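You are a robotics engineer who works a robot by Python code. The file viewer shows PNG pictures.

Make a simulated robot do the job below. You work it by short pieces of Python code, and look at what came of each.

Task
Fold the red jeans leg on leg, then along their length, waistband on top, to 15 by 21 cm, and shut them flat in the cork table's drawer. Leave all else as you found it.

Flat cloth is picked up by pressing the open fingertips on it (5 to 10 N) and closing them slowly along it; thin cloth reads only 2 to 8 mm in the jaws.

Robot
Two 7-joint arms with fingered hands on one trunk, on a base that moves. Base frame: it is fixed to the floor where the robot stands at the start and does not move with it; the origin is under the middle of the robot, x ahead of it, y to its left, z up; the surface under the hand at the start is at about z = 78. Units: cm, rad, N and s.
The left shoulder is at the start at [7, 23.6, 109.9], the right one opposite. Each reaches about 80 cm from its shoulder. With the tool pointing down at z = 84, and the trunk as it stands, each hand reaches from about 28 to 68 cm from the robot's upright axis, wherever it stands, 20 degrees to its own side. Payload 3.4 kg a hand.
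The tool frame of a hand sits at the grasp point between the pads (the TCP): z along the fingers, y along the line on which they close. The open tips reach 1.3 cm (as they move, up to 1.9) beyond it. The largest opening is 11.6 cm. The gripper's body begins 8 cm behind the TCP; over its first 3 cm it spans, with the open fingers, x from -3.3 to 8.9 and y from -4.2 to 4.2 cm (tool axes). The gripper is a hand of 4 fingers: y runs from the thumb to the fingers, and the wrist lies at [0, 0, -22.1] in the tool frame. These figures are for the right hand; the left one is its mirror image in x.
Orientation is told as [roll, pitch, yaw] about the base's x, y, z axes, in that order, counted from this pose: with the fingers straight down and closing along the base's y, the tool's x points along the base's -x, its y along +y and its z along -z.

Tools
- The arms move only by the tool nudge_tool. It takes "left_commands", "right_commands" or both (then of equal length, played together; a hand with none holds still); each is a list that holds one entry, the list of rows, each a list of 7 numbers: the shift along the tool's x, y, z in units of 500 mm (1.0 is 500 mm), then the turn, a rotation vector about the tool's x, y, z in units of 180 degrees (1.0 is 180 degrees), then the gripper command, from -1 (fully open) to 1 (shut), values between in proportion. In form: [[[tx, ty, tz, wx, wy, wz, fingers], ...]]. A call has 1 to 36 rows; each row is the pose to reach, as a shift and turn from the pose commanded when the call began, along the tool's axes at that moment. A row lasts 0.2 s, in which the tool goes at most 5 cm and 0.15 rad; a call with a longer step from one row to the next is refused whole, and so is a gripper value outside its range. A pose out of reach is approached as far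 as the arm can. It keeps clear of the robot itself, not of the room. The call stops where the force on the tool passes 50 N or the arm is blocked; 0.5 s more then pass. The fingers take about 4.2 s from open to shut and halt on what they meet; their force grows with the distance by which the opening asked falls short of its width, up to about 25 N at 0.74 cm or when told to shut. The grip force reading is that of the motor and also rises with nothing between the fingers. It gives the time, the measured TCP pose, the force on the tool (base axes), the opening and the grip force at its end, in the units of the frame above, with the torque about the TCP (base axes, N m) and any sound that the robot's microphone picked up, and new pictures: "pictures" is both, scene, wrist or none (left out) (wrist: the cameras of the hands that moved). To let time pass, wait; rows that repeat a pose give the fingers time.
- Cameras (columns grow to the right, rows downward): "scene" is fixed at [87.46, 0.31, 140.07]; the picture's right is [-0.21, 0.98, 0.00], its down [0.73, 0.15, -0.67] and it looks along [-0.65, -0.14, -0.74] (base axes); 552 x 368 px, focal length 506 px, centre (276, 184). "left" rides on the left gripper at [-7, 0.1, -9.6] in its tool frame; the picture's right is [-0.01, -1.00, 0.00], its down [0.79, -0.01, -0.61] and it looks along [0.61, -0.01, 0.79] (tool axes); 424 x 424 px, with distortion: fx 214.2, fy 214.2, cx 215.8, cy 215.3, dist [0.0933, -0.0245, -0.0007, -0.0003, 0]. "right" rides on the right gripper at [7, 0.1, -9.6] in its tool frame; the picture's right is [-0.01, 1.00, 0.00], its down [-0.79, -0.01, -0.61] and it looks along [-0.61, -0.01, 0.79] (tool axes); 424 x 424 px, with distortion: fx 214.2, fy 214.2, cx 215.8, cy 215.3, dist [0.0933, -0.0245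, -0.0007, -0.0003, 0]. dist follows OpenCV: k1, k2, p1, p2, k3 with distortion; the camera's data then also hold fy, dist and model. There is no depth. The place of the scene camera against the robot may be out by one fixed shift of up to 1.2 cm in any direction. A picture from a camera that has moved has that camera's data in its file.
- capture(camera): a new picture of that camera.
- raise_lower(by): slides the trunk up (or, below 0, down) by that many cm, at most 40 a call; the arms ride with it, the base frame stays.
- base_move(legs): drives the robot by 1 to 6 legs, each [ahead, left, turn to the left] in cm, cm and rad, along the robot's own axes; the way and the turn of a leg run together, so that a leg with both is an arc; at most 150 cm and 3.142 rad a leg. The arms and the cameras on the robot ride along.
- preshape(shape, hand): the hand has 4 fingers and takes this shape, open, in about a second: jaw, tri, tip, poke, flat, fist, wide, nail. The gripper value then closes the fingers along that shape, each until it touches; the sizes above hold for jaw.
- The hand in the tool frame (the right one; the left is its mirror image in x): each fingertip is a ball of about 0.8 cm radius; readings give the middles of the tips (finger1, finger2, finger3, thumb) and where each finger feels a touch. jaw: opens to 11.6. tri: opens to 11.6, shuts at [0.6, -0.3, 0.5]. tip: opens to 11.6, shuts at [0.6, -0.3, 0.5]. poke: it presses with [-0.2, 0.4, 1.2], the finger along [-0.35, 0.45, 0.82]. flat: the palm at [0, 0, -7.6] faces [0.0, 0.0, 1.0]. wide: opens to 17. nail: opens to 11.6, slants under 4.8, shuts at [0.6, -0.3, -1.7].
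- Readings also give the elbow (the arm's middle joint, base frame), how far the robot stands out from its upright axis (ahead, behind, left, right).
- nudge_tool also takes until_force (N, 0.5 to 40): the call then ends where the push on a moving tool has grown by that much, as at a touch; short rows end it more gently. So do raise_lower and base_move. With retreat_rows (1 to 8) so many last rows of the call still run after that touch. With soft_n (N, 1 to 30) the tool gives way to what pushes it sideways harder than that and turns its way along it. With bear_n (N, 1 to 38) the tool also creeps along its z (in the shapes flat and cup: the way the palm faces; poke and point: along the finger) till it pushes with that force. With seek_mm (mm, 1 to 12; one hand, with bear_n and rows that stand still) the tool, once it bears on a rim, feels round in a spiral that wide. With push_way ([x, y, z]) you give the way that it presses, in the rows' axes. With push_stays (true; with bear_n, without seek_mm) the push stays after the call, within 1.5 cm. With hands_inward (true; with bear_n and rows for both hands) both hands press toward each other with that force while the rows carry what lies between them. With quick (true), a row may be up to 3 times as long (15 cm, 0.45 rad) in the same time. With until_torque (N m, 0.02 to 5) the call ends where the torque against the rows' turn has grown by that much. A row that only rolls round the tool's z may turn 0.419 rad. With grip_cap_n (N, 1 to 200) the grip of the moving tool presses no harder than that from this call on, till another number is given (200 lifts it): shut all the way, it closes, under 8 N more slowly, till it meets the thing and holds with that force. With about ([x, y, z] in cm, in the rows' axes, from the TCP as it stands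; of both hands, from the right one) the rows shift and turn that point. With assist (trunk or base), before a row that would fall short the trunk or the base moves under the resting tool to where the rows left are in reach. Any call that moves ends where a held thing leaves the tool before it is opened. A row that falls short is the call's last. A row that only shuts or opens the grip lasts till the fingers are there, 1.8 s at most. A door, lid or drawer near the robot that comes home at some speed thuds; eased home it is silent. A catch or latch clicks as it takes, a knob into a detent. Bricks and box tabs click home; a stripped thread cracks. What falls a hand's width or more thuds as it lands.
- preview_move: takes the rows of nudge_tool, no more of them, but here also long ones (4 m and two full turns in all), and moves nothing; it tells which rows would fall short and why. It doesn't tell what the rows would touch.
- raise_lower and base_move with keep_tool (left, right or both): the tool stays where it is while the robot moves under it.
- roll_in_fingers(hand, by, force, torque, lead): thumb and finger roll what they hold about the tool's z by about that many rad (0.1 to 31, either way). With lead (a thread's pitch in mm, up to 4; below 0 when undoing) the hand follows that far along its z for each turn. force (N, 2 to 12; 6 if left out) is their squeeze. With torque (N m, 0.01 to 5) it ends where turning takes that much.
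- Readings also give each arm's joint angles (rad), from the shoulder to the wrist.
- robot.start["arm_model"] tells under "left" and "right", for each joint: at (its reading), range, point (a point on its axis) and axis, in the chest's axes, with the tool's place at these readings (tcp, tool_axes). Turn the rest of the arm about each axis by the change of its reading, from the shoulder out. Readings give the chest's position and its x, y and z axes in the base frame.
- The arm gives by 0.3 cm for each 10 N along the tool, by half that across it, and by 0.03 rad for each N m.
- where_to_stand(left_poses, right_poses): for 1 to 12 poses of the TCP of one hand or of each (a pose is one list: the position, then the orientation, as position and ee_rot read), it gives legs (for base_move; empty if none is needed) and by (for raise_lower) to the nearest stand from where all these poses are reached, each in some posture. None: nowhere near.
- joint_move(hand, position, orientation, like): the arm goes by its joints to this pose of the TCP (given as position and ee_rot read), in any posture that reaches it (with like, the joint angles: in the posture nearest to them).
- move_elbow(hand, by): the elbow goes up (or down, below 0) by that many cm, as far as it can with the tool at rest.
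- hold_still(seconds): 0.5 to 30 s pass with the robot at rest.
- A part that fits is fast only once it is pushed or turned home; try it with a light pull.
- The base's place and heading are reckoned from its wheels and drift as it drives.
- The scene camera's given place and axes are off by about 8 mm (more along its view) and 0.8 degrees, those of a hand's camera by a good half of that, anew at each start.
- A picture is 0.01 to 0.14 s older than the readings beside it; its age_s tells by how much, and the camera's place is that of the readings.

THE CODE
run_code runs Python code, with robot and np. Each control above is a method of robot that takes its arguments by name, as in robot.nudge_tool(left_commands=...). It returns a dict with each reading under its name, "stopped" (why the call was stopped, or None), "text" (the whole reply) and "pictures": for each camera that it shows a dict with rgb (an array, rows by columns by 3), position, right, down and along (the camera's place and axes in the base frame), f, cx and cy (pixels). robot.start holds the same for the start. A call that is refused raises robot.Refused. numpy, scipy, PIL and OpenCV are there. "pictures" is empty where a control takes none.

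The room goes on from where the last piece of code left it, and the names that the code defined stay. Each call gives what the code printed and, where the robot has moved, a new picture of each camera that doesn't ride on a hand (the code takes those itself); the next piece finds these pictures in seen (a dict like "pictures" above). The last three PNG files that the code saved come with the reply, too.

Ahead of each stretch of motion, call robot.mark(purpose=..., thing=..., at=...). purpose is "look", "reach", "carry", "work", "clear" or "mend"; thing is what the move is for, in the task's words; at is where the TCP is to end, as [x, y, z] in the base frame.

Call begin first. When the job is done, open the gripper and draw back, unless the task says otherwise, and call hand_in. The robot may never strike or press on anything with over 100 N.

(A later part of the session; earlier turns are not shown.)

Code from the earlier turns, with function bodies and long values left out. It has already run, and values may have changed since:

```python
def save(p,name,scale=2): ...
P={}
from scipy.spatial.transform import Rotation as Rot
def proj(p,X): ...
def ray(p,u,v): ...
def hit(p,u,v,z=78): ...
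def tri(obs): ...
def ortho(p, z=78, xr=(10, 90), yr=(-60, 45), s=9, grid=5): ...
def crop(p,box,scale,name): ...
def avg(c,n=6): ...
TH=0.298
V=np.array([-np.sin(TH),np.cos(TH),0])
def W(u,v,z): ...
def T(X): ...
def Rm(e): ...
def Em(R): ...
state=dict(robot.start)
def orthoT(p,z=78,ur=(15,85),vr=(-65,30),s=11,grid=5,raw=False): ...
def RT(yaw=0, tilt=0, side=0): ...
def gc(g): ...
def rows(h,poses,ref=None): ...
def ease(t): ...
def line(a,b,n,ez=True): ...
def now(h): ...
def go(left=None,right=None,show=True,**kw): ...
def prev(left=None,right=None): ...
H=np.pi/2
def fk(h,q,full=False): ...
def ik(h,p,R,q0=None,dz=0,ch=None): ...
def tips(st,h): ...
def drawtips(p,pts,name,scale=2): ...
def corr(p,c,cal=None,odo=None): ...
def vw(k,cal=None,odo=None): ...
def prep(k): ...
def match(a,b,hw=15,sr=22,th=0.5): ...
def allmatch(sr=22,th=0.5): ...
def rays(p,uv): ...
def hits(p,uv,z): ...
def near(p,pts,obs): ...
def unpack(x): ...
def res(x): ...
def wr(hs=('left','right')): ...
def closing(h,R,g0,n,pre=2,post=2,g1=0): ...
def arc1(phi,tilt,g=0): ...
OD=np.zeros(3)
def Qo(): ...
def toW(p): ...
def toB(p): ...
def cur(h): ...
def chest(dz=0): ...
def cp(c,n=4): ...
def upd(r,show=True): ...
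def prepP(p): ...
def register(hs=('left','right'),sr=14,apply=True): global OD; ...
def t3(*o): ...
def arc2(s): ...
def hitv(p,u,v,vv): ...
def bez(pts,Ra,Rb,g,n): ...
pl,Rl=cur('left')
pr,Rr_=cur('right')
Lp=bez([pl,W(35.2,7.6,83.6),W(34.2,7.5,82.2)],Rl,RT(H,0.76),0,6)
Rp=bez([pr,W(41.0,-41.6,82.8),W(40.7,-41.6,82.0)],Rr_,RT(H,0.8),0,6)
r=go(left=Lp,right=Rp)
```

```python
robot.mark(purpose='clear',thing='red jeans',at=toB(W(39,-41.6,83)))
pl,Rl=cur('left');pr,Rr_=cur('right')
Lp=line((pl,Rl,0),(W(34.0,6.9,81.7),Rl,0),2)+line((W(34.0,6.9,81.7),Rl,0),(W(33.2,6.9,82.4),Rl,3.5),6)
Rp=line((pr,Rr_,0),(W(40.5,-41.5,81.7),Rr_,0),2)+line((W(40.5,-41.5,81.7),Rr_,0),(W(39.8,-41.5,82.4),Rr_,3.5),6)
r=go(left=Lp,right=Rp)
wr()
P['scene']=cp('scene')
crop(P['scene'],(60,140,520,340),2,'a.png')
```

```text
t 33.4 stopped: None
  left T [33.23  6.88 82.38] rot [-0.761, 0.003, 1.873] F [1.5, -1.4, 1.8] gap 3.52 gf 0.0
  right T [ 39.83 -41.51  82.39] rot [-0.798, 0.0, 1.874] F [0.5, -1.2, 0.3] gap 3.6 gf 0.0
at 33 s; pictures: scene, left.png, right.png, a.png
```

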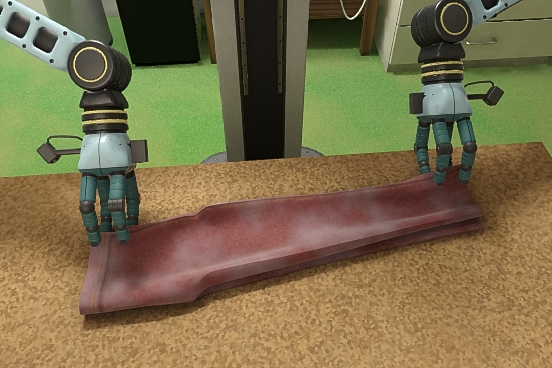

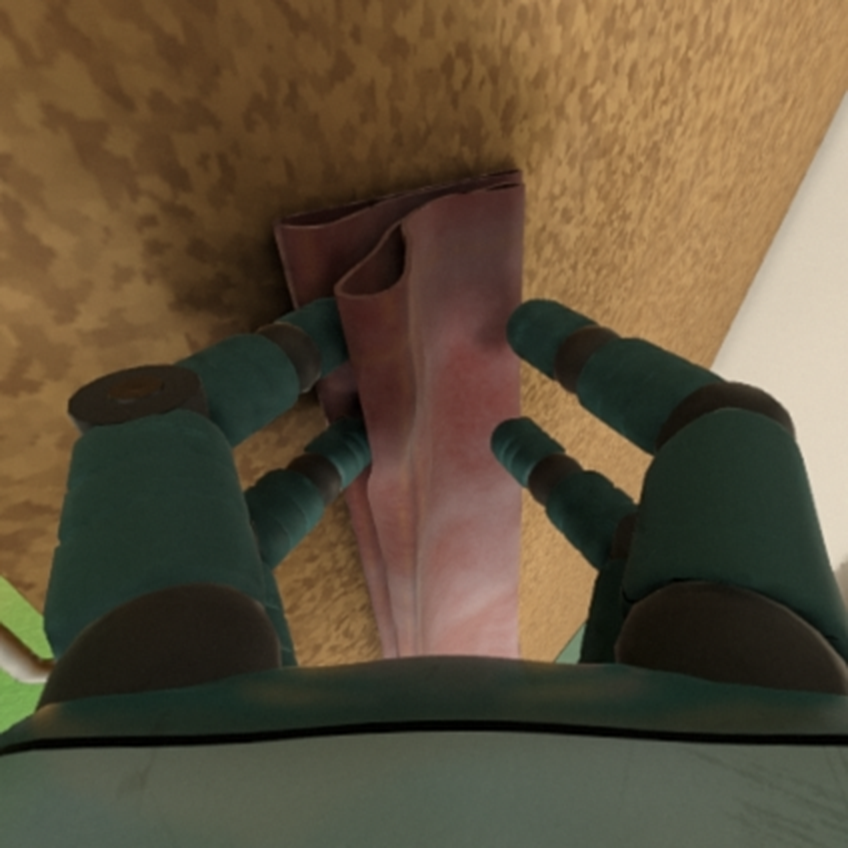

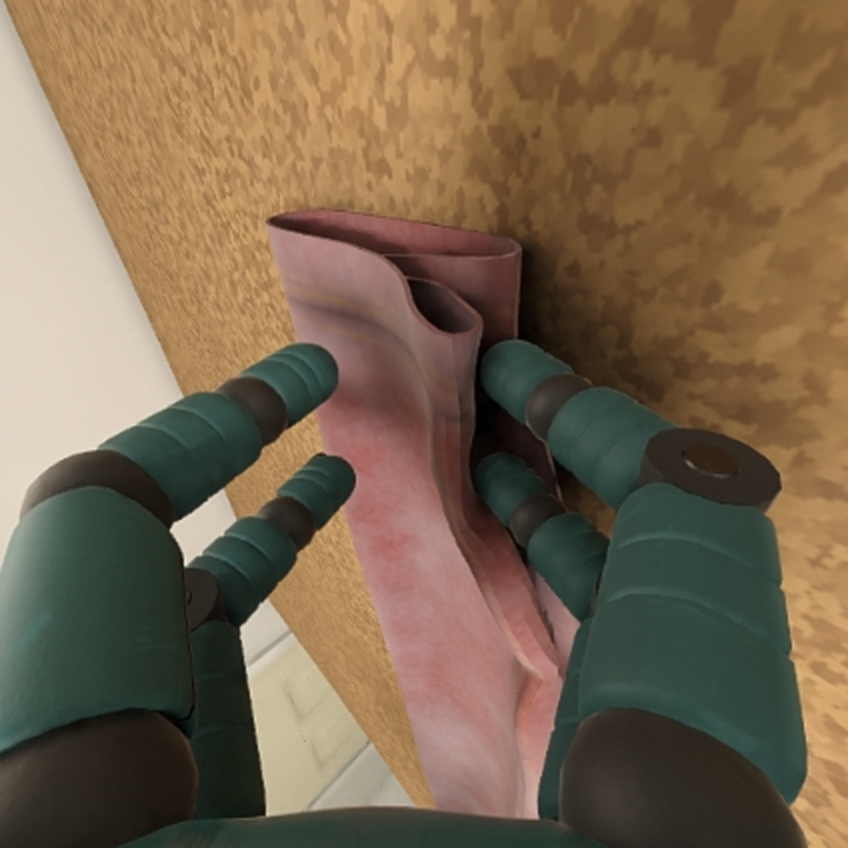

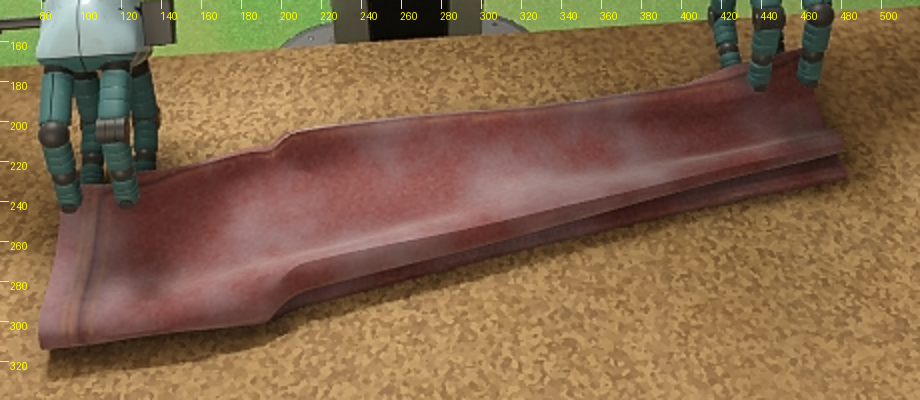

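```python
def chest_at(u,v,dz=0,head=TH): return W(u+0.3,v,109.85+dz),Rot.from_rotvec([0,0,head]).as_matrix()
print(T(toW(state['robot x, y, heading'][:2]+[0])))
def chk(h,ps,ch,q=None):
    for p,R in ps:
        q,e=ik(h,p,R,q,ch=ch); print(' ',h,T(p).round(0),q.round(2),round(e,2),T(ch[0]+ch[1]@fk(h,q,True)[2][3]).round(0))
for bu,bv in((2,-15),):
    ch=chest_at(bu,bv)
    chk('left',[(W(37,9,86),RT(0)),(W(37,9,79.5),RT(0)),(W(37.5,-5,93),RT(0,0,.2)),(W(38,-13,90),RT(0,0,.6)),(W(38.5,-17.5,83),RT(0,0,.8)),(W(38.5,-22,87),RT(0,0,.8))],ch,[1.3,1.2,-1.45,2.2,-1.7,1.4,0])
    for yw in(0,np.pi):
      chk('right',[(W(44.5,-44,86),RT(yw)),(W(44.5,-44,79.5),RT(yw)),(W(44,-27,96),RT(yw,0,-.2)),(W(43,-15,92),RT(yw,0,-.6)),(W(42,-9,85),RT(yw,0,-.8)),(W(42,-5,88),RT(yw,0,-.7))],ch,[1.5,1.2,-1.8,2.,-1.6,1.3,2.5-yw])
```

```text
[-11.30994021 -17.02169722   0.        ]
  left [37.  9. 86.] [ 1.37  1.27 -1.43  2.33 -1.64  1.58 -0.52] 0.0 [ 20.  34. 108.]
  left [37.  9. 80.] [ 1.25  1.25 -1.53  2.29 -1.82  1.44 -0.52] 0.0 [ 20.  34. 106.]
  left [38. -5. 93.] [ 1.6   0.55 -1.45  2.09 -1.48  1.88 -0.03] 0.0 [ 34.  21. 111.]
  left [ 38. -13.  90.] [ 1.72 -0.05 -1.75  1.57 -1.4   1.99  0.03] 0.0 [ 36.   4. 113.]
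  left [ 39. -18.  83.] [ 1.58 -0.38 -1.97  1.15 -1.45  1.99 -0.08] 1.02 [ 33.  -4. 109.]
  left [ 39. -22.  87.] [ 1.69 -0.38 -1.89  1.19 -1.38  1.99 -0.07] 4.33 [ 33.  -4. 112.]
  right [ 44. -44.  86.] [ 1.65  1.22 -1.72  2.   -1.57  1.49  2.35] 0.0 [ 21. -63. 110.]
  right [ 44. -44.  80.] [ 1.53  1.19 -1.79  1.96 -1.68  1.34  2.36] 0.0 [ 22. -63. 109.]
  right [ 44. -27.  96.] [ 1.86  0.57 -1.65  1.86 -1.37  1.77  2.84] 0.0 [ 33. -51. 117.]
  right [ 43. -15.  92.] [ 1.78 -0.15 -1.79  1.29 -1.4   1.98  2.95] 0.0 [ 35. -32. 115.]
  right [42. -9. 85.] [ 1.6  -0.38 -1.91  1.06 -1.5   1.99  2.96] 3.98 [ 33. -26. 110.]
  right [42. -5. 88.] [ 1.64 -0.38 -1.78  1.06 -1.52  1.99  2.97] 5.15 [ 33. -26. 111.]
  right [ 44. -44.  86.] [ 1.65  1.22 -1.72  2.   -1.57  1.49 -0.79] 0.0 [ 21. -63. 110.]
  right [ 44. -44.  80.] [ 1.53  1.19 -1.79  1.96 -1.68  1.34 -0.78] 0.0 [ 22. -63. 109.]
  right [ 44. -27.  96.] [ 1.86  0.57 -1.65  1.86 -1.37  1.77 -0.3 ] 0.0 [ 33. -51. 117.]
  right [ 43. -15.  92.] [ 1.78 -0.15 -1.79  1.29 -1.4   1.98 -0.19] 0.0 [ 35. -32. 115.]
  right [42. -9. 85.] [ 1.6  -0.38 -1.91  1.06 -1.5   1.99 -0.18] 3.99 [ 33. -26. 110.]
  right [42. -5. 88.] [ 1.64 -0.38 -1.78  1.06 -1.52  1.99 -0.17] 5.16 [ 33. -26. 111.]
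at 33 s; pictures: none, as the robot has not moved
```

```python
for bu,bv,hd in((5,-26,0),(3,-26,-0.15),(5,-24,-0.2)):
    ch=chest_at(bu,bv,0,TH+hd); print(bu,bv,hd)
    chk('left',[(W(37,9,86),RT(0)),(W(37,9,79.5),RT(0)),(W(37.5,-5,93),RT(0,0,.2)),(W(38,-13,90),RT(0,0,.6)),(W(38.5,-17.5,83),RT(0,0,.8)),(W(38.5,-22,87),RT(0,0,.7)),(W(44.5,-44,86),RT(0)),(W(44.5,-44,79.5),RT(0)),(W(44,-27,96),RT(0,0,-.2)),(W(43,-15,92),RT(0,0,-.6)),(W(42,-9,85),RT(0,0,-.9)),(W(42,-5,88),RT(0,0,-.8))],ch,[1.3,1.2,-1.45,2.2,-1.7,1.4,0])
```

```text
5 -26 0
  left [37.  9. 86.] [ 1.34  1.7  -1.41  2.36 -1.6   1.5  -0.92] 0.0 [ 11.  25. 110.]
  left [37.  9. 80.] [ 1.22  1.66 -1.54  2.31 -1.77  1.32 -0.89] 0.0 [ 12.  25. 110.]
  left [38. -5. 93.] [ 1.61  1.02 -1.43  2.38 -1.47  1.87 -0.21] 0.0 [ 29.  20. 111.]
  left [ 38. -13.  90.] [ 1.72  0.35 -1.75  2.05 -1.43  1.99  0.12] 0.0 [ 38.   5. 114.]
  left [ 39. -18.  83.] [ 1.6  -0.   -1.95  1.7  -1.49  1.99  0.13] 0.0 [ 39.  -5. 110.]
  left [ 39. -22.  87.] [ 1.68 -0.07 -1.84  1.65 -1.4   1.99  0.12] 0.0 [ 39.  -7. 112.]
  left [ 44. -44.  86.] [ 1.59 -0.36 -1.66  1.04 -1.5   1.5  -0.17] 0.0 [ 37. -15. 110.]
  left [ 44. -44.  80.] [ 1.46 -0.38 -1.75  0.99 -1.58  1.4  -0.19] 0.0 [ 36. -15. 107.]
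  left [ 44. -27.  96.] [ 1.66  0.44 -1.42  1.88 -1.41  1.52 -0.11] 0.0 [ 38.   7. 113.]
  left [ 43. -15.  92.] [ 1.42  1.18 -1.39  2.22 -1.26  1.13 -0.61] 0.0 [ 25.  22. 108.]
  left [42. -9. 85.] [ 1.15  1.45 -1.51  2.1  -0.88  0.87 -1.35] 0.0 [ 18.  24. 108.]
  left [42. -5. 88.] [ 1.23  1.54 -1.44  2.11 -0.92  1.04 -1.27] 0.0 [ 16.  25. 109.]
3 -26 -0.15
  left [37.  9. 86.] [ 1.34  1.94 -1.45  2.39 -1.58  1.45 -0.97] 0.0 [ 11.  24. 112.]
  left [37.  9. 80.] [ 1.24  1.88 -1.6   2.34 -1.75  1.25 -0.93] 0.0 [ 12.  24. 112.]
  left [38. -5. 93.] [ 1.62  1.25 -1.42  2.45 -1.45  1.88 -0.22] 0.0 [ 28.  19. 111.]
  left [ 38. -13.  90.] [ 1.74  0.55 -1.78  2.14 -1.42  1.99  0.16] 0.0 [ 39.   5. 113.]
  left [ 39. -18.  83.] [ 1.6   0.19 -1.95  1.79 -1.48  1.99  0.19] 0.0 [ 41.  -5. 110.]
  left [ 39. -22.  87.] [ 1.67  0.13 -1.85  1.74 -1.39  1.99  0.18] 0.0 [ 41.  -7. 112.]
  left [ 44. -44.  86.] [ 1.59 -0.14 -1.66  1.19 -1.51  1.49 -0.09] 0.0 [ 39. -14. 110.]
  left [ 44. -44.  80.] [ 1.48 -0.16 -1.75  1.15 -1.58  1.39 -0.11] 0.0 [ 38. -15. 107.]
  left [ 44. -27.  96.] [ 1.69  0.65 -1.46  1.97 -1.39  1.51 -0.09] 0.0 [ 39.   7. 113.]
  left [ 43. -15.  92.] [ 1.53  1.42 -1.51  2.27 -1.22  1.09 -0.65] 0.0 [ 24.  22. 110.]
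  left [42. -9. 85.] [ 1.39  1.66 -1.78  2.14 -0.81  0.86 -1.43] 0.0 [ 18.  24. 109.]
  left [42. -5. 88.] [ 1.43  1.76 -1.67  2.15 -0.89  1.04 -1.33] 0.0 [ 15.  24. 110.]
5 -24 -0.2
  left [37.  9. 86.] [ 1.33  2.06 -1.46  2.49 -1.57  1.43 -0.94] 0.51 [ 12.  25. 113.]
  left [37.  9. 80.] [ 1.23  2.   -1.65  2.47 -1.79  1.22 -0.87] 0.0 [ 14.  25. 113.]
  left [38. -5. 93.] [ 1.59  1.23 -1.38  2.49 -1.4   1.9  -0.09] 1.04 [ 33.  20. 111.]
  left [ 38. -13.  90.] [ 1.72  0.53 -1.76  2.18 -1.36  1.99  0.29] 0.0 [ 43.   4. 113.]
  left [ 39. -18.  83.] [ 1.58  0.18 -1.94  1.83 -1.43  1.99  0.3 ] 0.0 [ 44.  -5. 109.]
  left [ 39. -22.  87.] [ 1.66  0.12 -1.83  1.77 -1.34  1.99  0.28] 0.0 [ 44.  -7. 112.]
  left [ 44. -44.  86.] [ 1.6  -0.13 -1.66  1.24 -1.51  1.49 -0.01] 0.0 [ 41. -14. 110.]
  left [ 44. -44.  80.] [ 1.49 -0.15 -1.75  1.19 -1.58  1.39 -0.02] 0.0 [ 41. -14. 107.]
  left [ 44. -27.  96.] [ 1.7   0.66 -1.46  2.04 -1.39  1.5   0.03] 0.0 [ 42.   8. 113.]
  left [ 43. -15.  92.] [ 1.56  1.49 -1.54  2.4  -1.26  1.05 -0.54] 0.0 [ 27.  23. 110.]
  left [42. -9. 85.] [ 1.49  1.78 -1.91  2.27 -0.89  0.81 -1.37] 0.0 [ 19.  25. 109.]
  left [42. -5. 88.] [ 1.52  1.9  -1.76  2.29 -0.95  1.01 -1.27] 0.0 [ 16.  25. 110.]
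at 33 s; pictures: none, as the robot has not moved
```

```python
def spline(keys,n,g):
    # keys: list of (s,p,R); smooth through them
    from scipy.interpolate import PchipInterpolator
    from scipy.spatial.transform import Slerp
    ss=[k[0] for k in keys]; fp=PchipInterpolator(ss,np.array([k[1] for k in keys]))
    Ra=keys[0][2]; fr=PchipInterpolator(ss,np.array([Rot.from_matrix(Ra.T@k[2]).as_rotvec() for k in keys]))
    o=[]
    for i in range(1,n+1):
        s=ease(i/n)*ss[-1]; o.append((fp(s),Ra@Rot.from_rotvec(fr(s)).as_matrix(),g(s) if callable(g) else g))
    return o
def steps(h,ps):
    a=[cur(h)]+[p[:2] for p in ps]
    return max(np.linalg.norm(x[0]-y[0]) for x,y in zip(a,a[1:])).round(2),round(max(Rot.from_matrix(x[1].T@y[1]).magnitude() for x,y in zip(a,a[1:])),3)
pl,Rl=cur('left');pr,Rr_=cur('right')
Lp=spline([(0,pl,Rl),(0.18,W(30.6,6.9,83.3),RT(H,0.6)),(0.35,W(30,7.5,86.5),RT(H*0.85,0.4)),(1,W(35,10.5,89),RT(0))],22,lambda s:3.5 if s<0.3 else 4.6)
Rp=spline([(0,pr,Rr_),(0.18,W(36.5,-41.7,83.5),RT(H,0.72)),(0.35,W(33,-43,87),RT(H*0.85,0.55)),(1,W(25,-51,93),RT(0,0.25))],22,3.5)
print(steps('left',Lp),steps('right',Rp))
rr=prev(Lp,Rp)
```

```text
(np.float64(1.24), 0.119) (np.float64(1.78), 0.117)
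every row is in reach
left fingertips at the last pose, as now bent (base frame): [[31.6, 23.5, 88.5], [28.0, 22.3, 88.6], [29.4, 17.5, 88.5], [33.1, 18.5, 88.5]]
right fingertips at the last pose, as now bent (base frame): [[36.9, -39.4, 92.1], [40.4, -38.2, 92.9], [42.0, -43.2, 92.9], [38.5, -44.3, 92.0]]
at 33 s; pictures: scene
```

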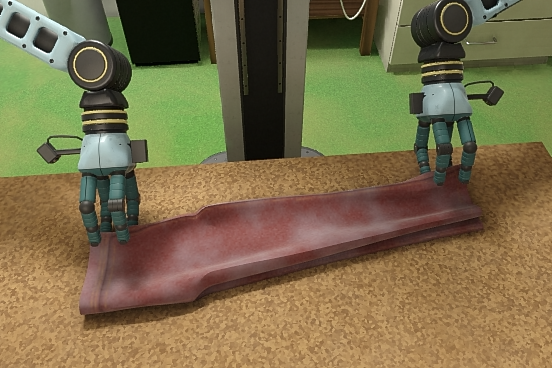

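```python
robot.mark(purpose='clear',thing='red jeans',at=toB(W(35,10.5,89)))
r=go(left=Lp,right=Rp)
wr()
P['scene']=cp('scene'); P3=dict(P)
orthoT(P['scene'],z=80.3,ur=(20,60),vr=(-55,20),s=15).save('o.png')
```

```text
t 38.5 stopped: None
  left T [34.96 10.55 89.07] rot [0.003, 0.0, 0.302] F [0.1, 0.0, 0.2] gap 4.56 gf 0.0
  right T [ 24.99 -51.02  92.94] rot [0.0, -0.253, 0.305] F [-0.1, 0.3, 0.3] gap 3.6 gf 0.1
at 38 s; pictures: scene, left.png, right.png, o.png
```

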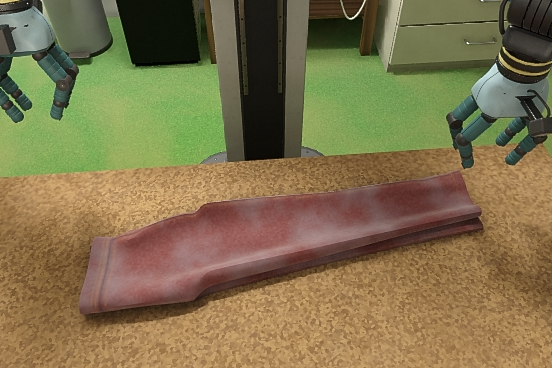

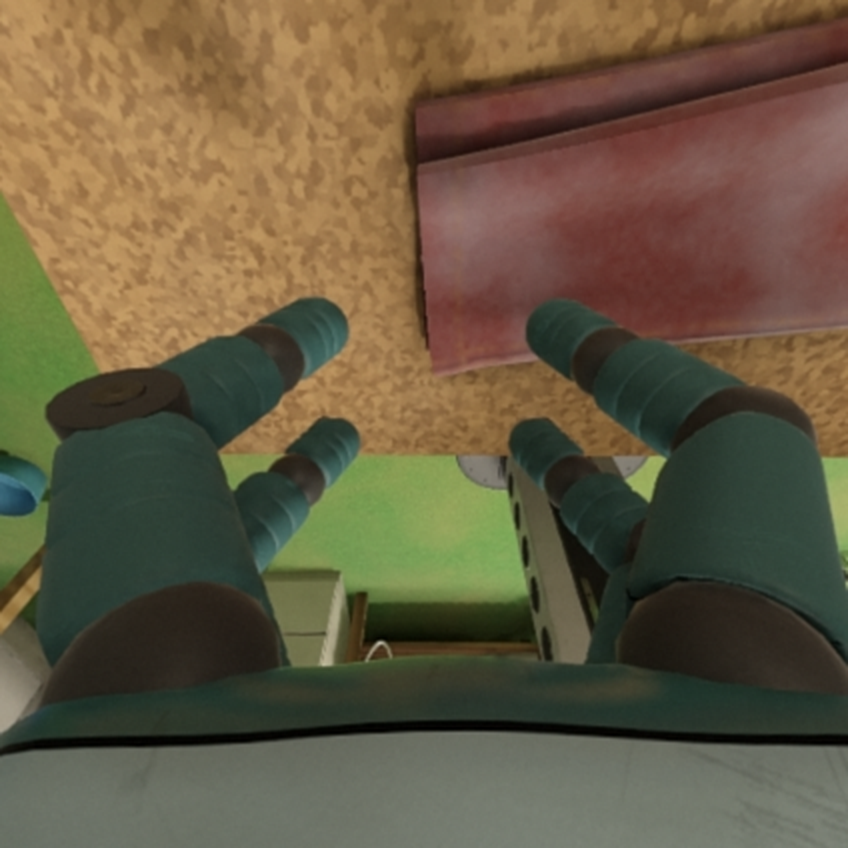

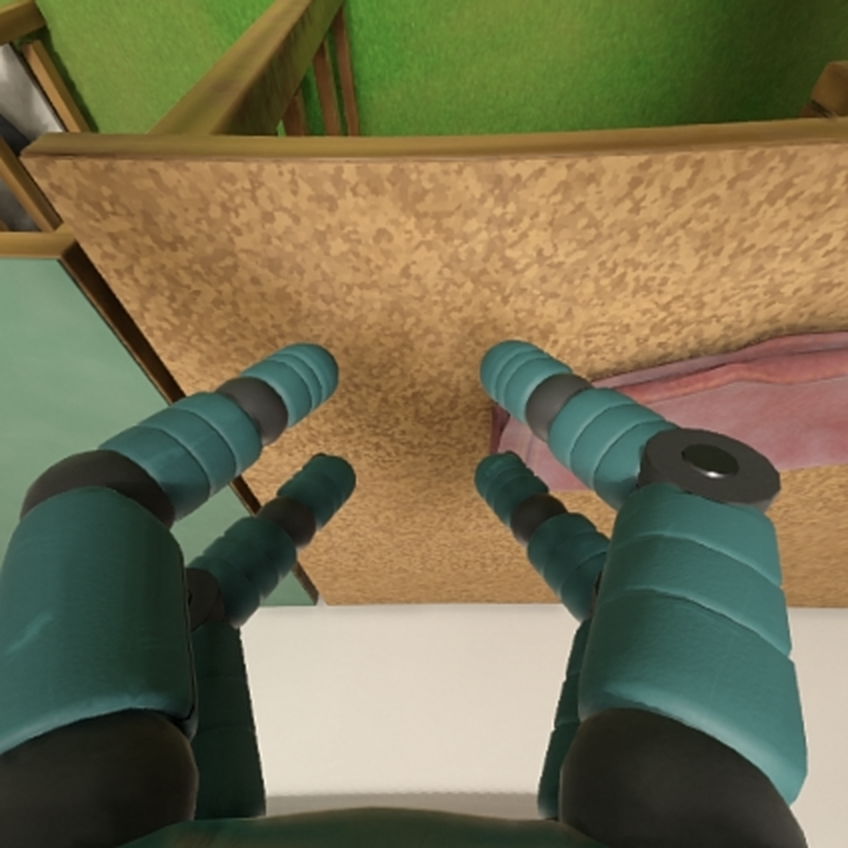

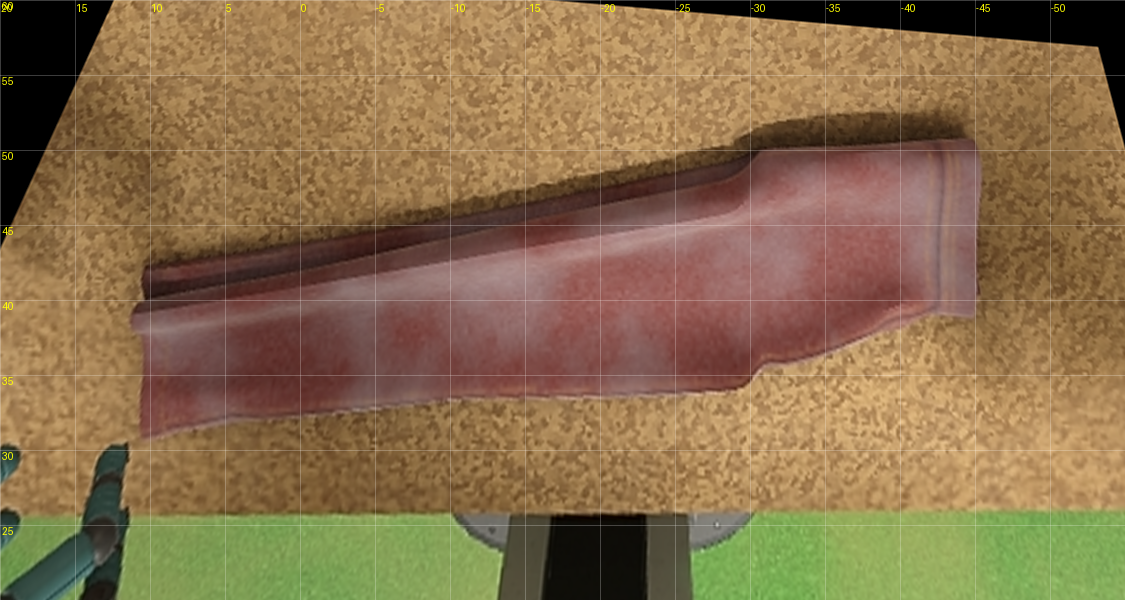

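```python
robot.mark(purpose='reach',thing='red jeans, hems',at=toB(W(36.5,9,80)))
r=upd(robot.base_move(legs=[[13.7,-9.5,-0.12]],keep_tool='left'))
def basepose():
    b=state['robot x, y, heading']; return T(toW([b[0],b[1],0]))[:2].round(1),round(b[2]+OD[2]-TH,3)
register(); print(OD,basepose(),r['left_joint angles'])
wr(); P['scene']=cp('scene')
crop(P['left'],(170,20,424,230),4,'a.png')
crop(P['scene'],(400,140,520,260),8,'b.png')
```

```text
t 42.5 stopped: None
  left T [34.79 10.88 89.01] rot [0.0, -0.005, 0.298] F [0.7, -0.5, -1.0] gap 4.56 gf 0.0
  right T [ 33.72 -64.89  92.99] rot [-0.002, -0.255, 0.185] F [-0.1, -0.2, -0.1] gap 3.6 gf 0.0
left 8 matches
right 45 matches
shift [ 0.245 -0.213 -0.001] res 0.02060587151652271
[ 0.01031054 -0.20375244 -0.00422023] (array([  1.8, -27. ]), np.float64(-0.102)) [1.307, 1.96, -1.316, 2.335, -1.494, 1.504, -1.084]
at 43 s; pictures: scene, right.png, a.png, b.png
```

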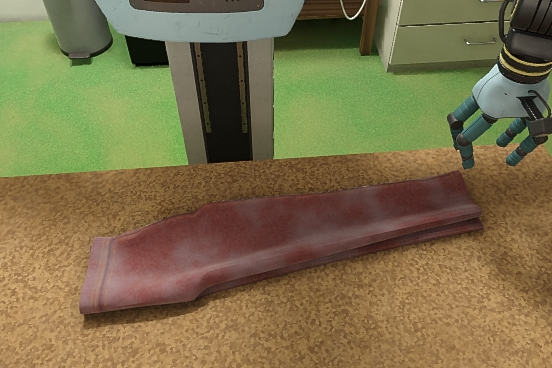

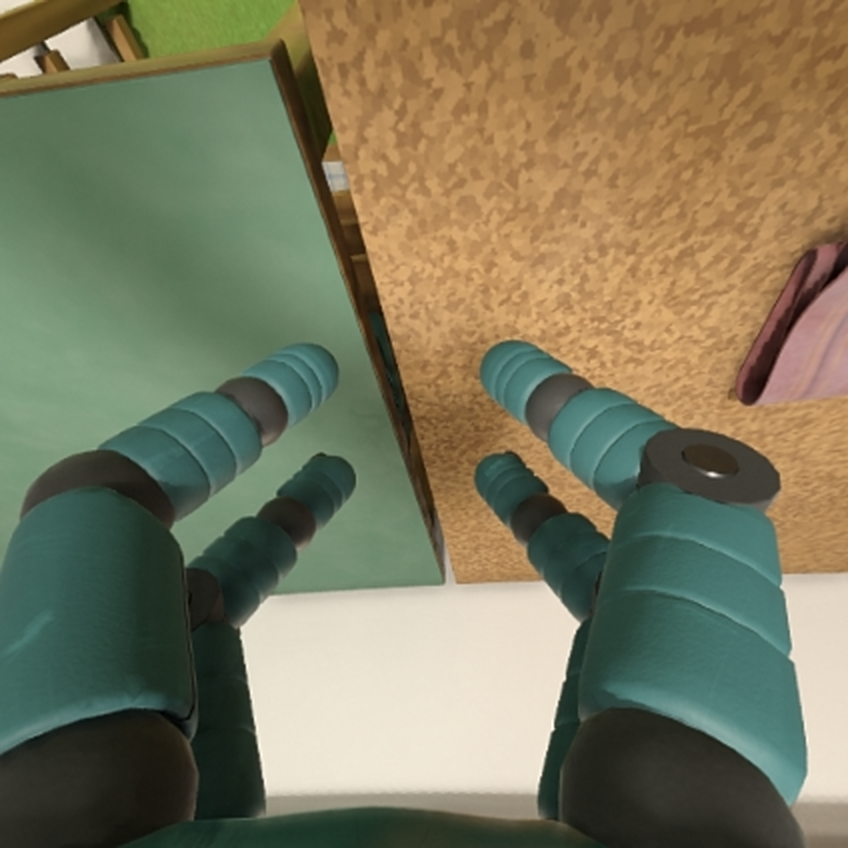

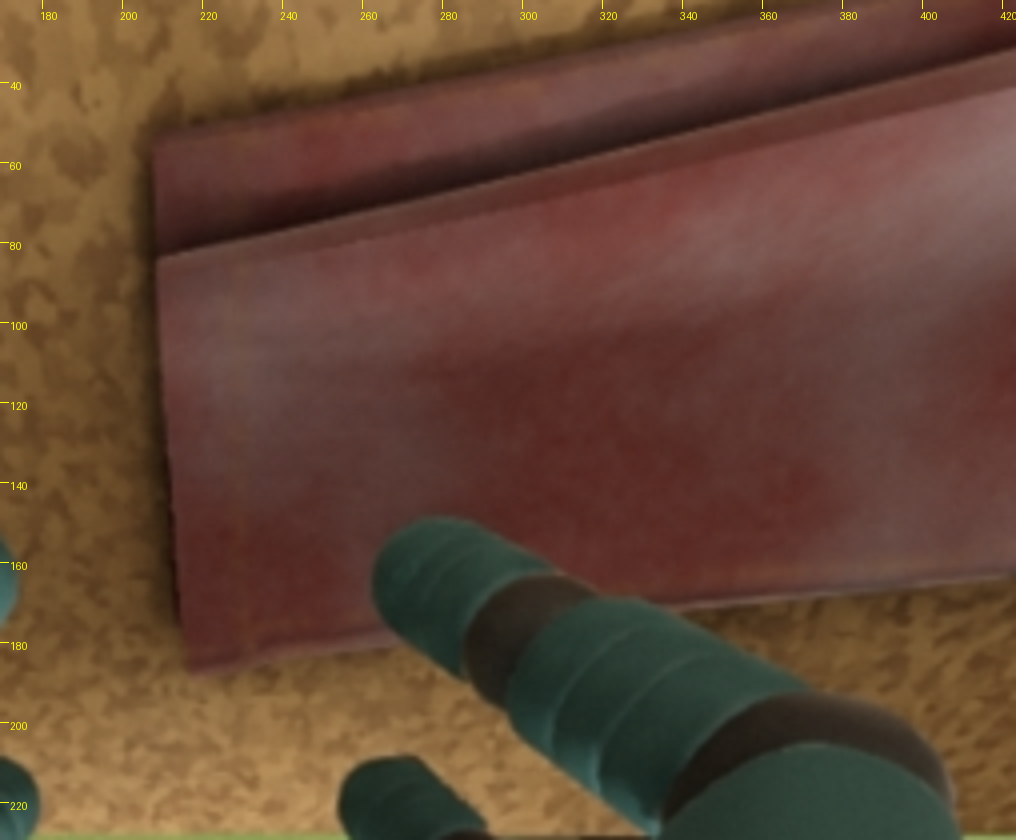

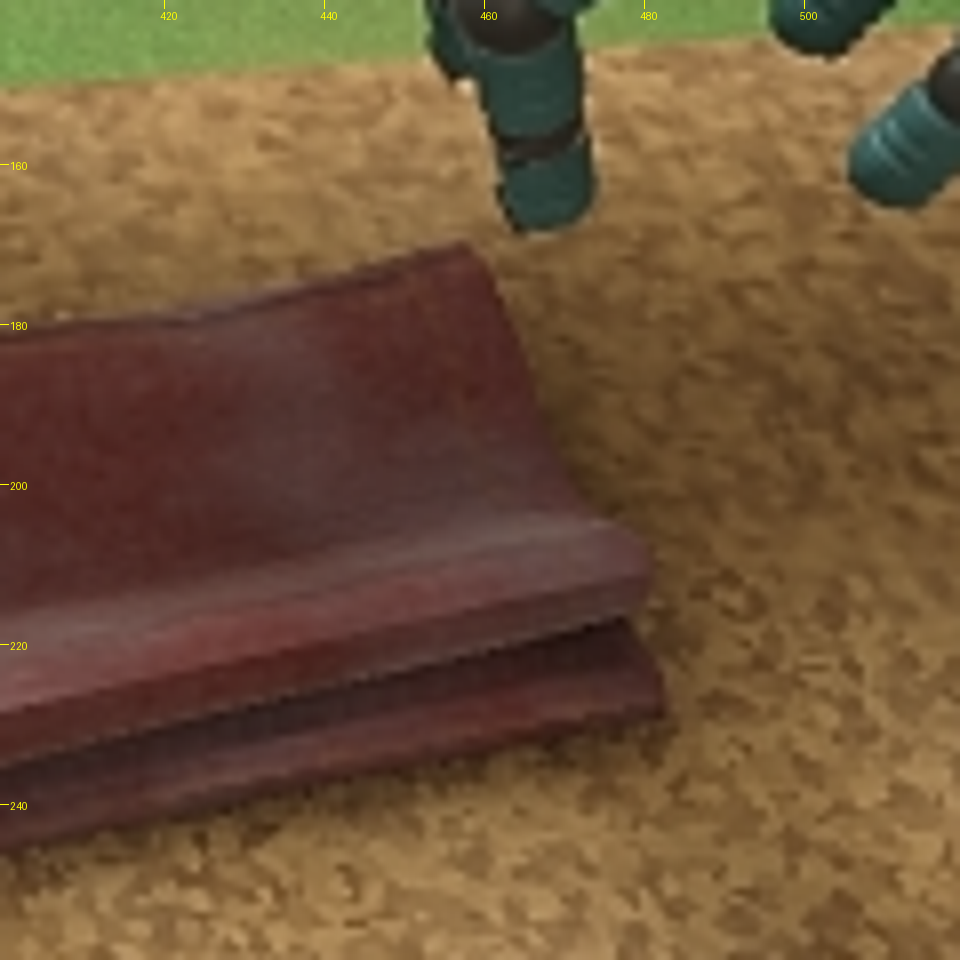

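```python
S=P['scene'];L=P['left']
print('bot in',t3((S,482,227),(L,207.5,55)))
print('top in',t3((S,480,212),(L,208.5,85)))
print('top out',t3((S,458,170),(L,216.5,187)))
print('left T',T(cur('left')[0]))
print('drawer corner', [T(hit(P3['right'],410,32,z)).round(1) for z in (75,72,68,64)])
crop(P3['right'],(330,0,424,90),10,'a.png')
```

```text
bot in (array([40.9, 11.3, 78.8]), array([0.08, 0.08]))
top in (array([39.2, 11.2, 80.2]), array([0.12, 0.12]))
top out (array([30.7, 10.6, 80.2]), array([0.04, 0.04]))
left T [34.99553693 10.61111929 89.01      ]
drawer corner [array([ 21.8, -33.4,  75. ]), array([ 22.5, -31.3,  72. ]), array([ 23.5, -28.6,  68. ]), array([ 24.5, -25.9,  64. ])]
at 43 s; pictures: a.png
```

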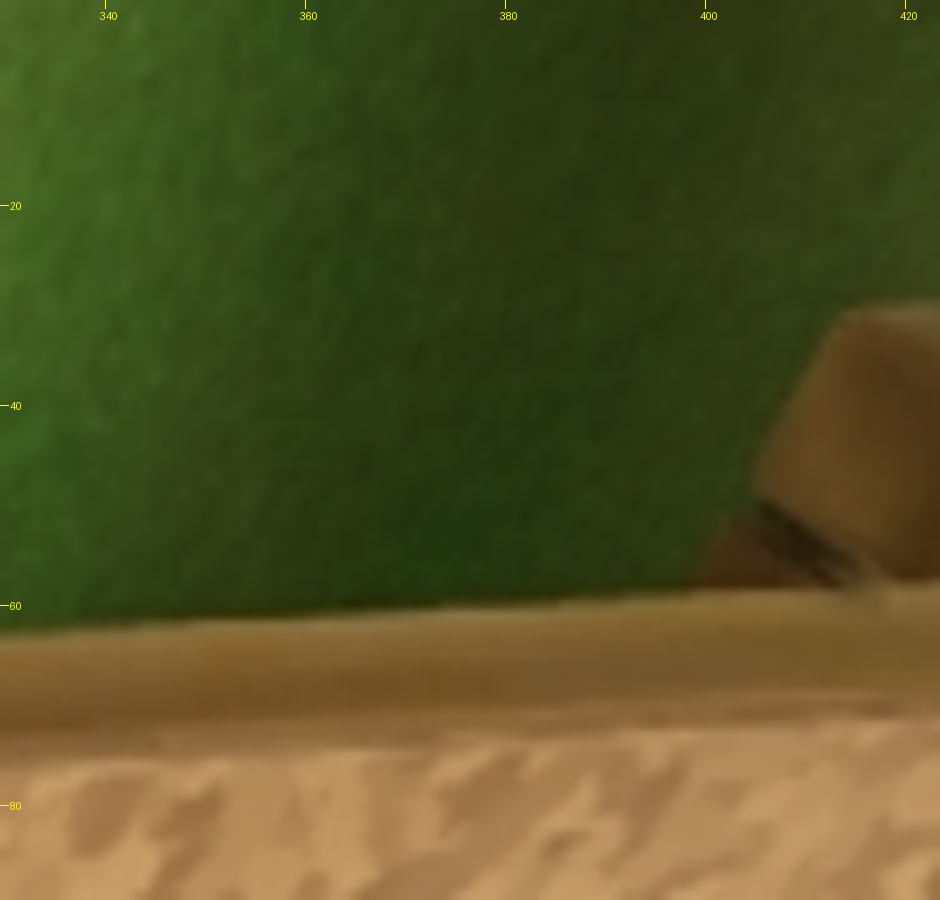

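```python
robot.mark(purpose='reach',thing='red jeans, hems',at=toB(W(35.7,9.3,79.8)))
pl,Rl=cur('left')
r=go(left=bez([pl,W(35.7,9.5,85),W(35.7,9.4,80.5)],Rl,RT(0,0,-0.1),4.6,7))
r=go(left=[now('left')]*6,bear_n=6)
print(r['left_touch'] if 'left_touch' in r else None)
wr(['left'])
```

```text
t 44.6 stopped: None
  left T [35.7   9.39 80.49] rot [-0.098, -0.002, 0.307] F [0.2, -0.6, -0.9] gap 4.56 gf 0.0
  right T [ 33.9  -65.19  92.97] rot [-0.002, -0.255, 0.185] F [-0.3, -0.3, 0.3] gap 3.6 gf 0.2
t 46.1 stopped: None
  left T [35.69  9.32 79.63] rot [-0.094, -0.003, 0.307] F [0.1, 0.3, 5.1] gap 4.56 gf 0.0
  right T [ 33.85 -65.22  92.97] rot [0.0, -0.255, 0.183] F [-0.5, -0.3, 0.3] gap 3.6 gf 0.1
[[-1.83, 3.25, 1.27], [1.98, 3.46, 1.26], None, None]
at 46 s; pictures: scene, left.png
```

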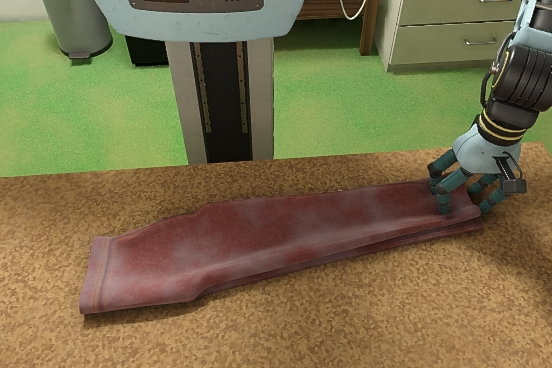

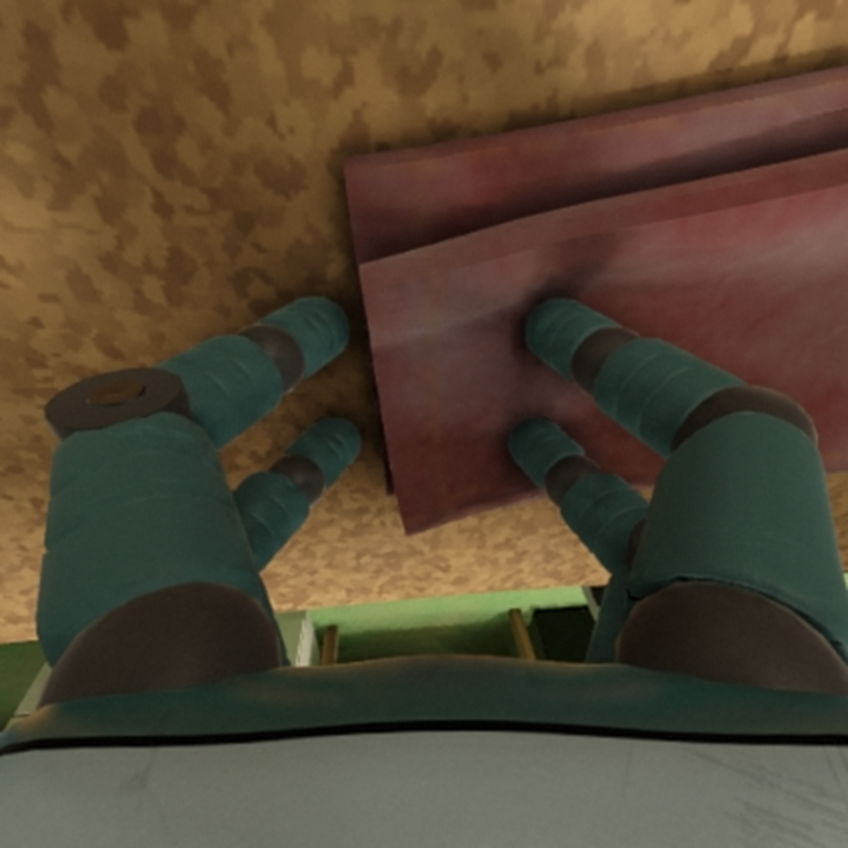

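```python
pl,Rl=cur('left')
n=12
Lp=[(pl-V*1.3*min(1,i/9),RT(0,0,-0.075-0.04*i/n),4.6*(1-i/n)) for i in range(1,n+1)]
Lp+= [Lp[-1]]*2
r=go(left=Lp,bear_n=7)
print(r.get('left_touch'),r['left_fingertips'])
wr(['left']);P['scene']=cp('scene');crop(P['scene'],(400,130,530,260),7,'b.png')
```

```text
t 49.0 stopped: None
  left T [35.67  8.05 79.42] rot [-0.119, 0.003, 0.298] F [-0.7, 2.6, 6.9] gap 1.6 gf 25.5
  right T [ 33.87 -65.18  92.98] rot [-0.002, -0.255, 0.185] F [-0.3, -0.4, -0.1] gap 3.6 gf 0.1
None [[-1.83, 0.72, 0.06], [1.92, 0.86, 0.13], [1.96, -0.86, 0.18], [-1.78, -0.99, 0.1]]
at 49 s; pictures: scene, left.png, b.png
```

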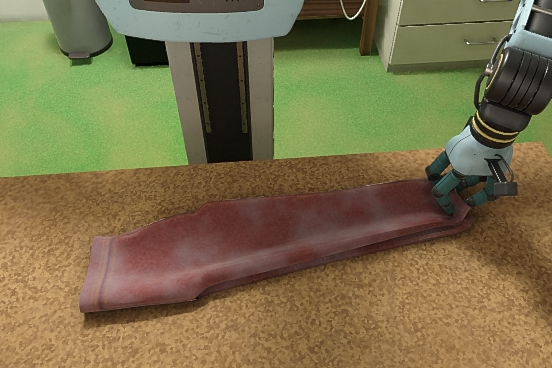

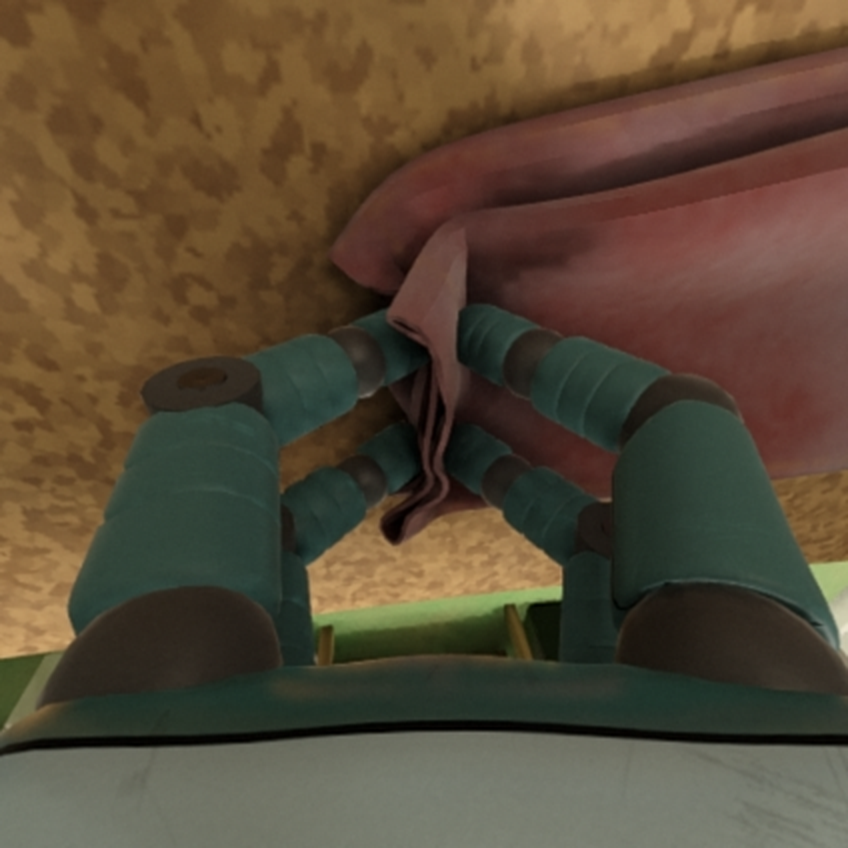

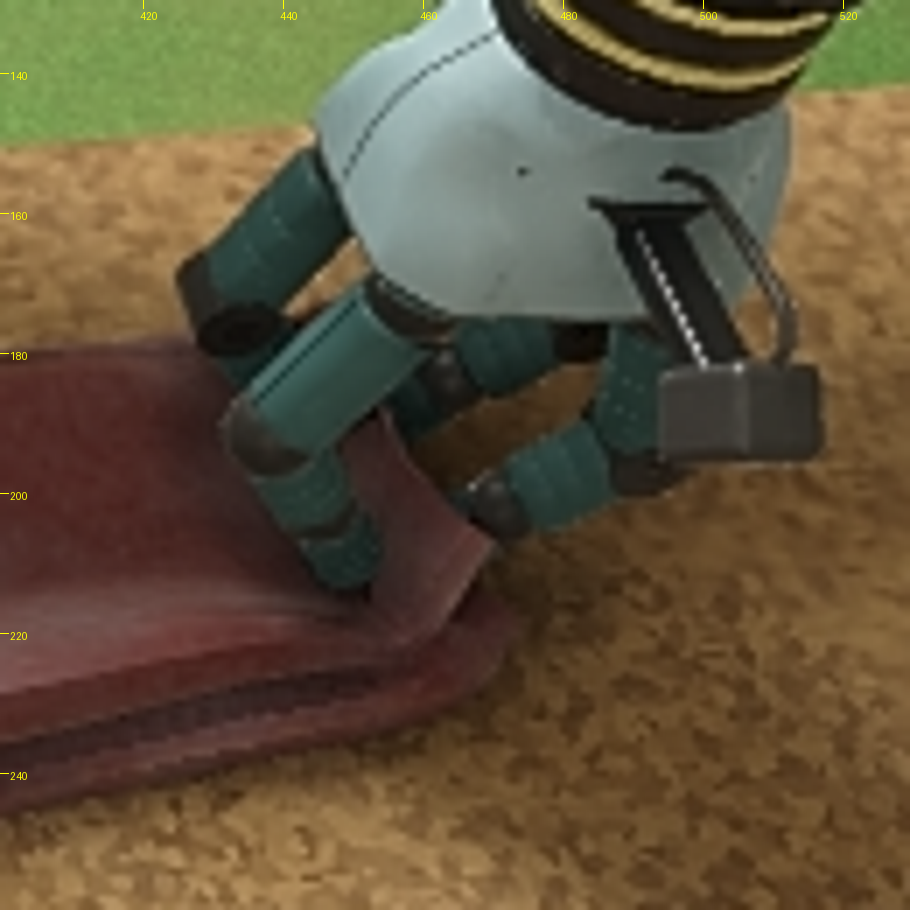

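```python
def arcA(phi):
    s=phi/np.pi
    r=12.6-0.6*np.sin(phi)
    return W(35.7+2.6*(1-np.cos(phi))/2,-4.55+r*np.cos(phi),79.4+3.0*s*s+r*np.sin(phi)),RT(0.08*s,0,-0.115+0.865*s**1.4),0
robot.mark(purpose='work',thing='red jeans, fold the hems over',at=toB(arcA(np.pi)[0]))
n=8
r=go(left=[arcA(np.radians(55)*ease(i/n)) for i in range(1,n+1)])
wr(['left']);P['scene']=cp('scene');crop(P['scene'],(330,100,530,280),5,'b.png')
```

```text
t 51.7 stopped: None
  left T [36.28  2.32 89.4 ] rot [0.047, -0.004, 0.325] F [0.6, 0.1, -0.7] gap 1.56 gf 25.2
  right T [ 33.9  -65.2   92.96] rot [-0.002, -0.253, 0.185] F [-0.3, -0.1, 0.1] gap 3.6 gf 0.1
at 52 s; pictures: scene, left.png, b.png
```

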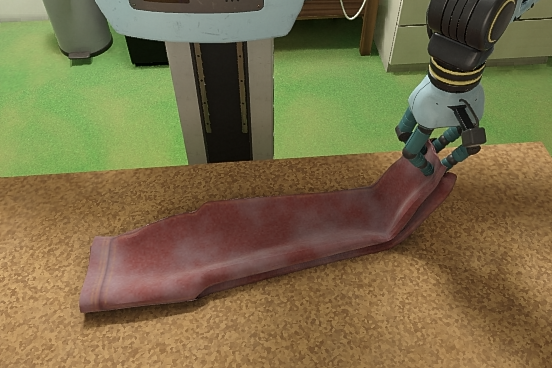

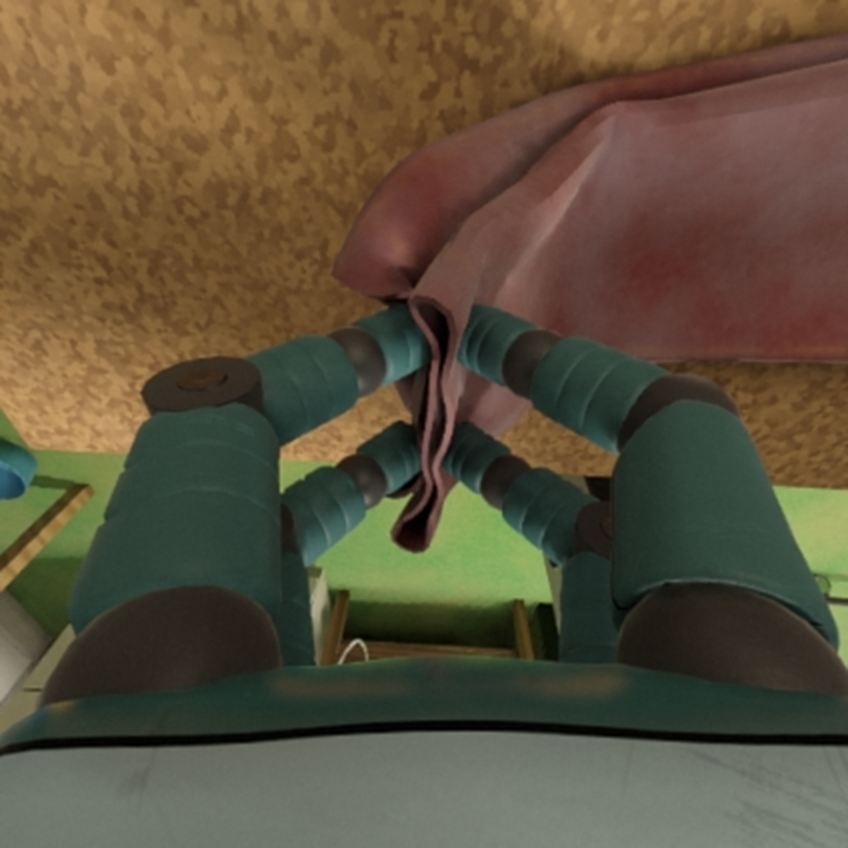

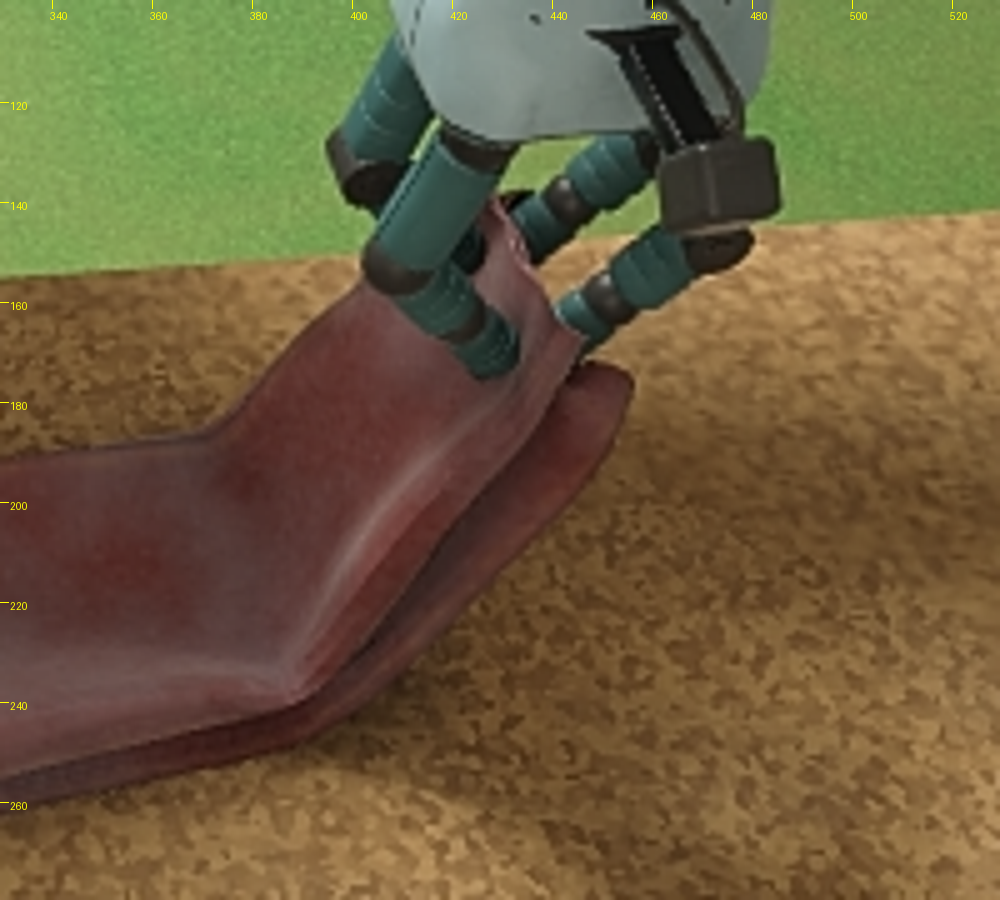

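```python
n=16
Lp=[arcA(np.radians(55+125*ease(i/n))) for i in range(1,n+1)]
print(steps('left',Lp))
rr=robot.preview_move(left_commands=rows('left',Lp)); print(rr['text'])
if 'every row is in reach' in rr['text']:
    r=go(left=Lp); print(r['left_joint angles'])
    wr(['left']);P['scene']=cp('scene');crop(P['scene'],(170,110,420,310),4,'b.png')
```

```text
(np.float64(2.07), 0.059)
every row is in reach
left fingertips at the last pose, as now bent (base frame): [[43.3, -3.6, 82.9], [39.6, -4.7, 82.7], [40.1, -5.9, 81.6], [43.7, -4.7, 81.7]]
t 56.3 stopped: None
  left T [ 38.32 -17.15  82.32] rot [0.747, -0.051, 0.361] F [2.4, 2.4, 2.8] gap 1.48 gf 25.1
  right T [ 33.89 -65.29  92.93] rot [0.0, -0.253, 0.183] F [-0.1, -0.3, -0.1] gap 3.6 gf 0.1
[1.773, 0.152, -2.117, 1.819, -1.4, 1.77, 0.182]
at 56 s; pictures: scene, left.png, b.png
```

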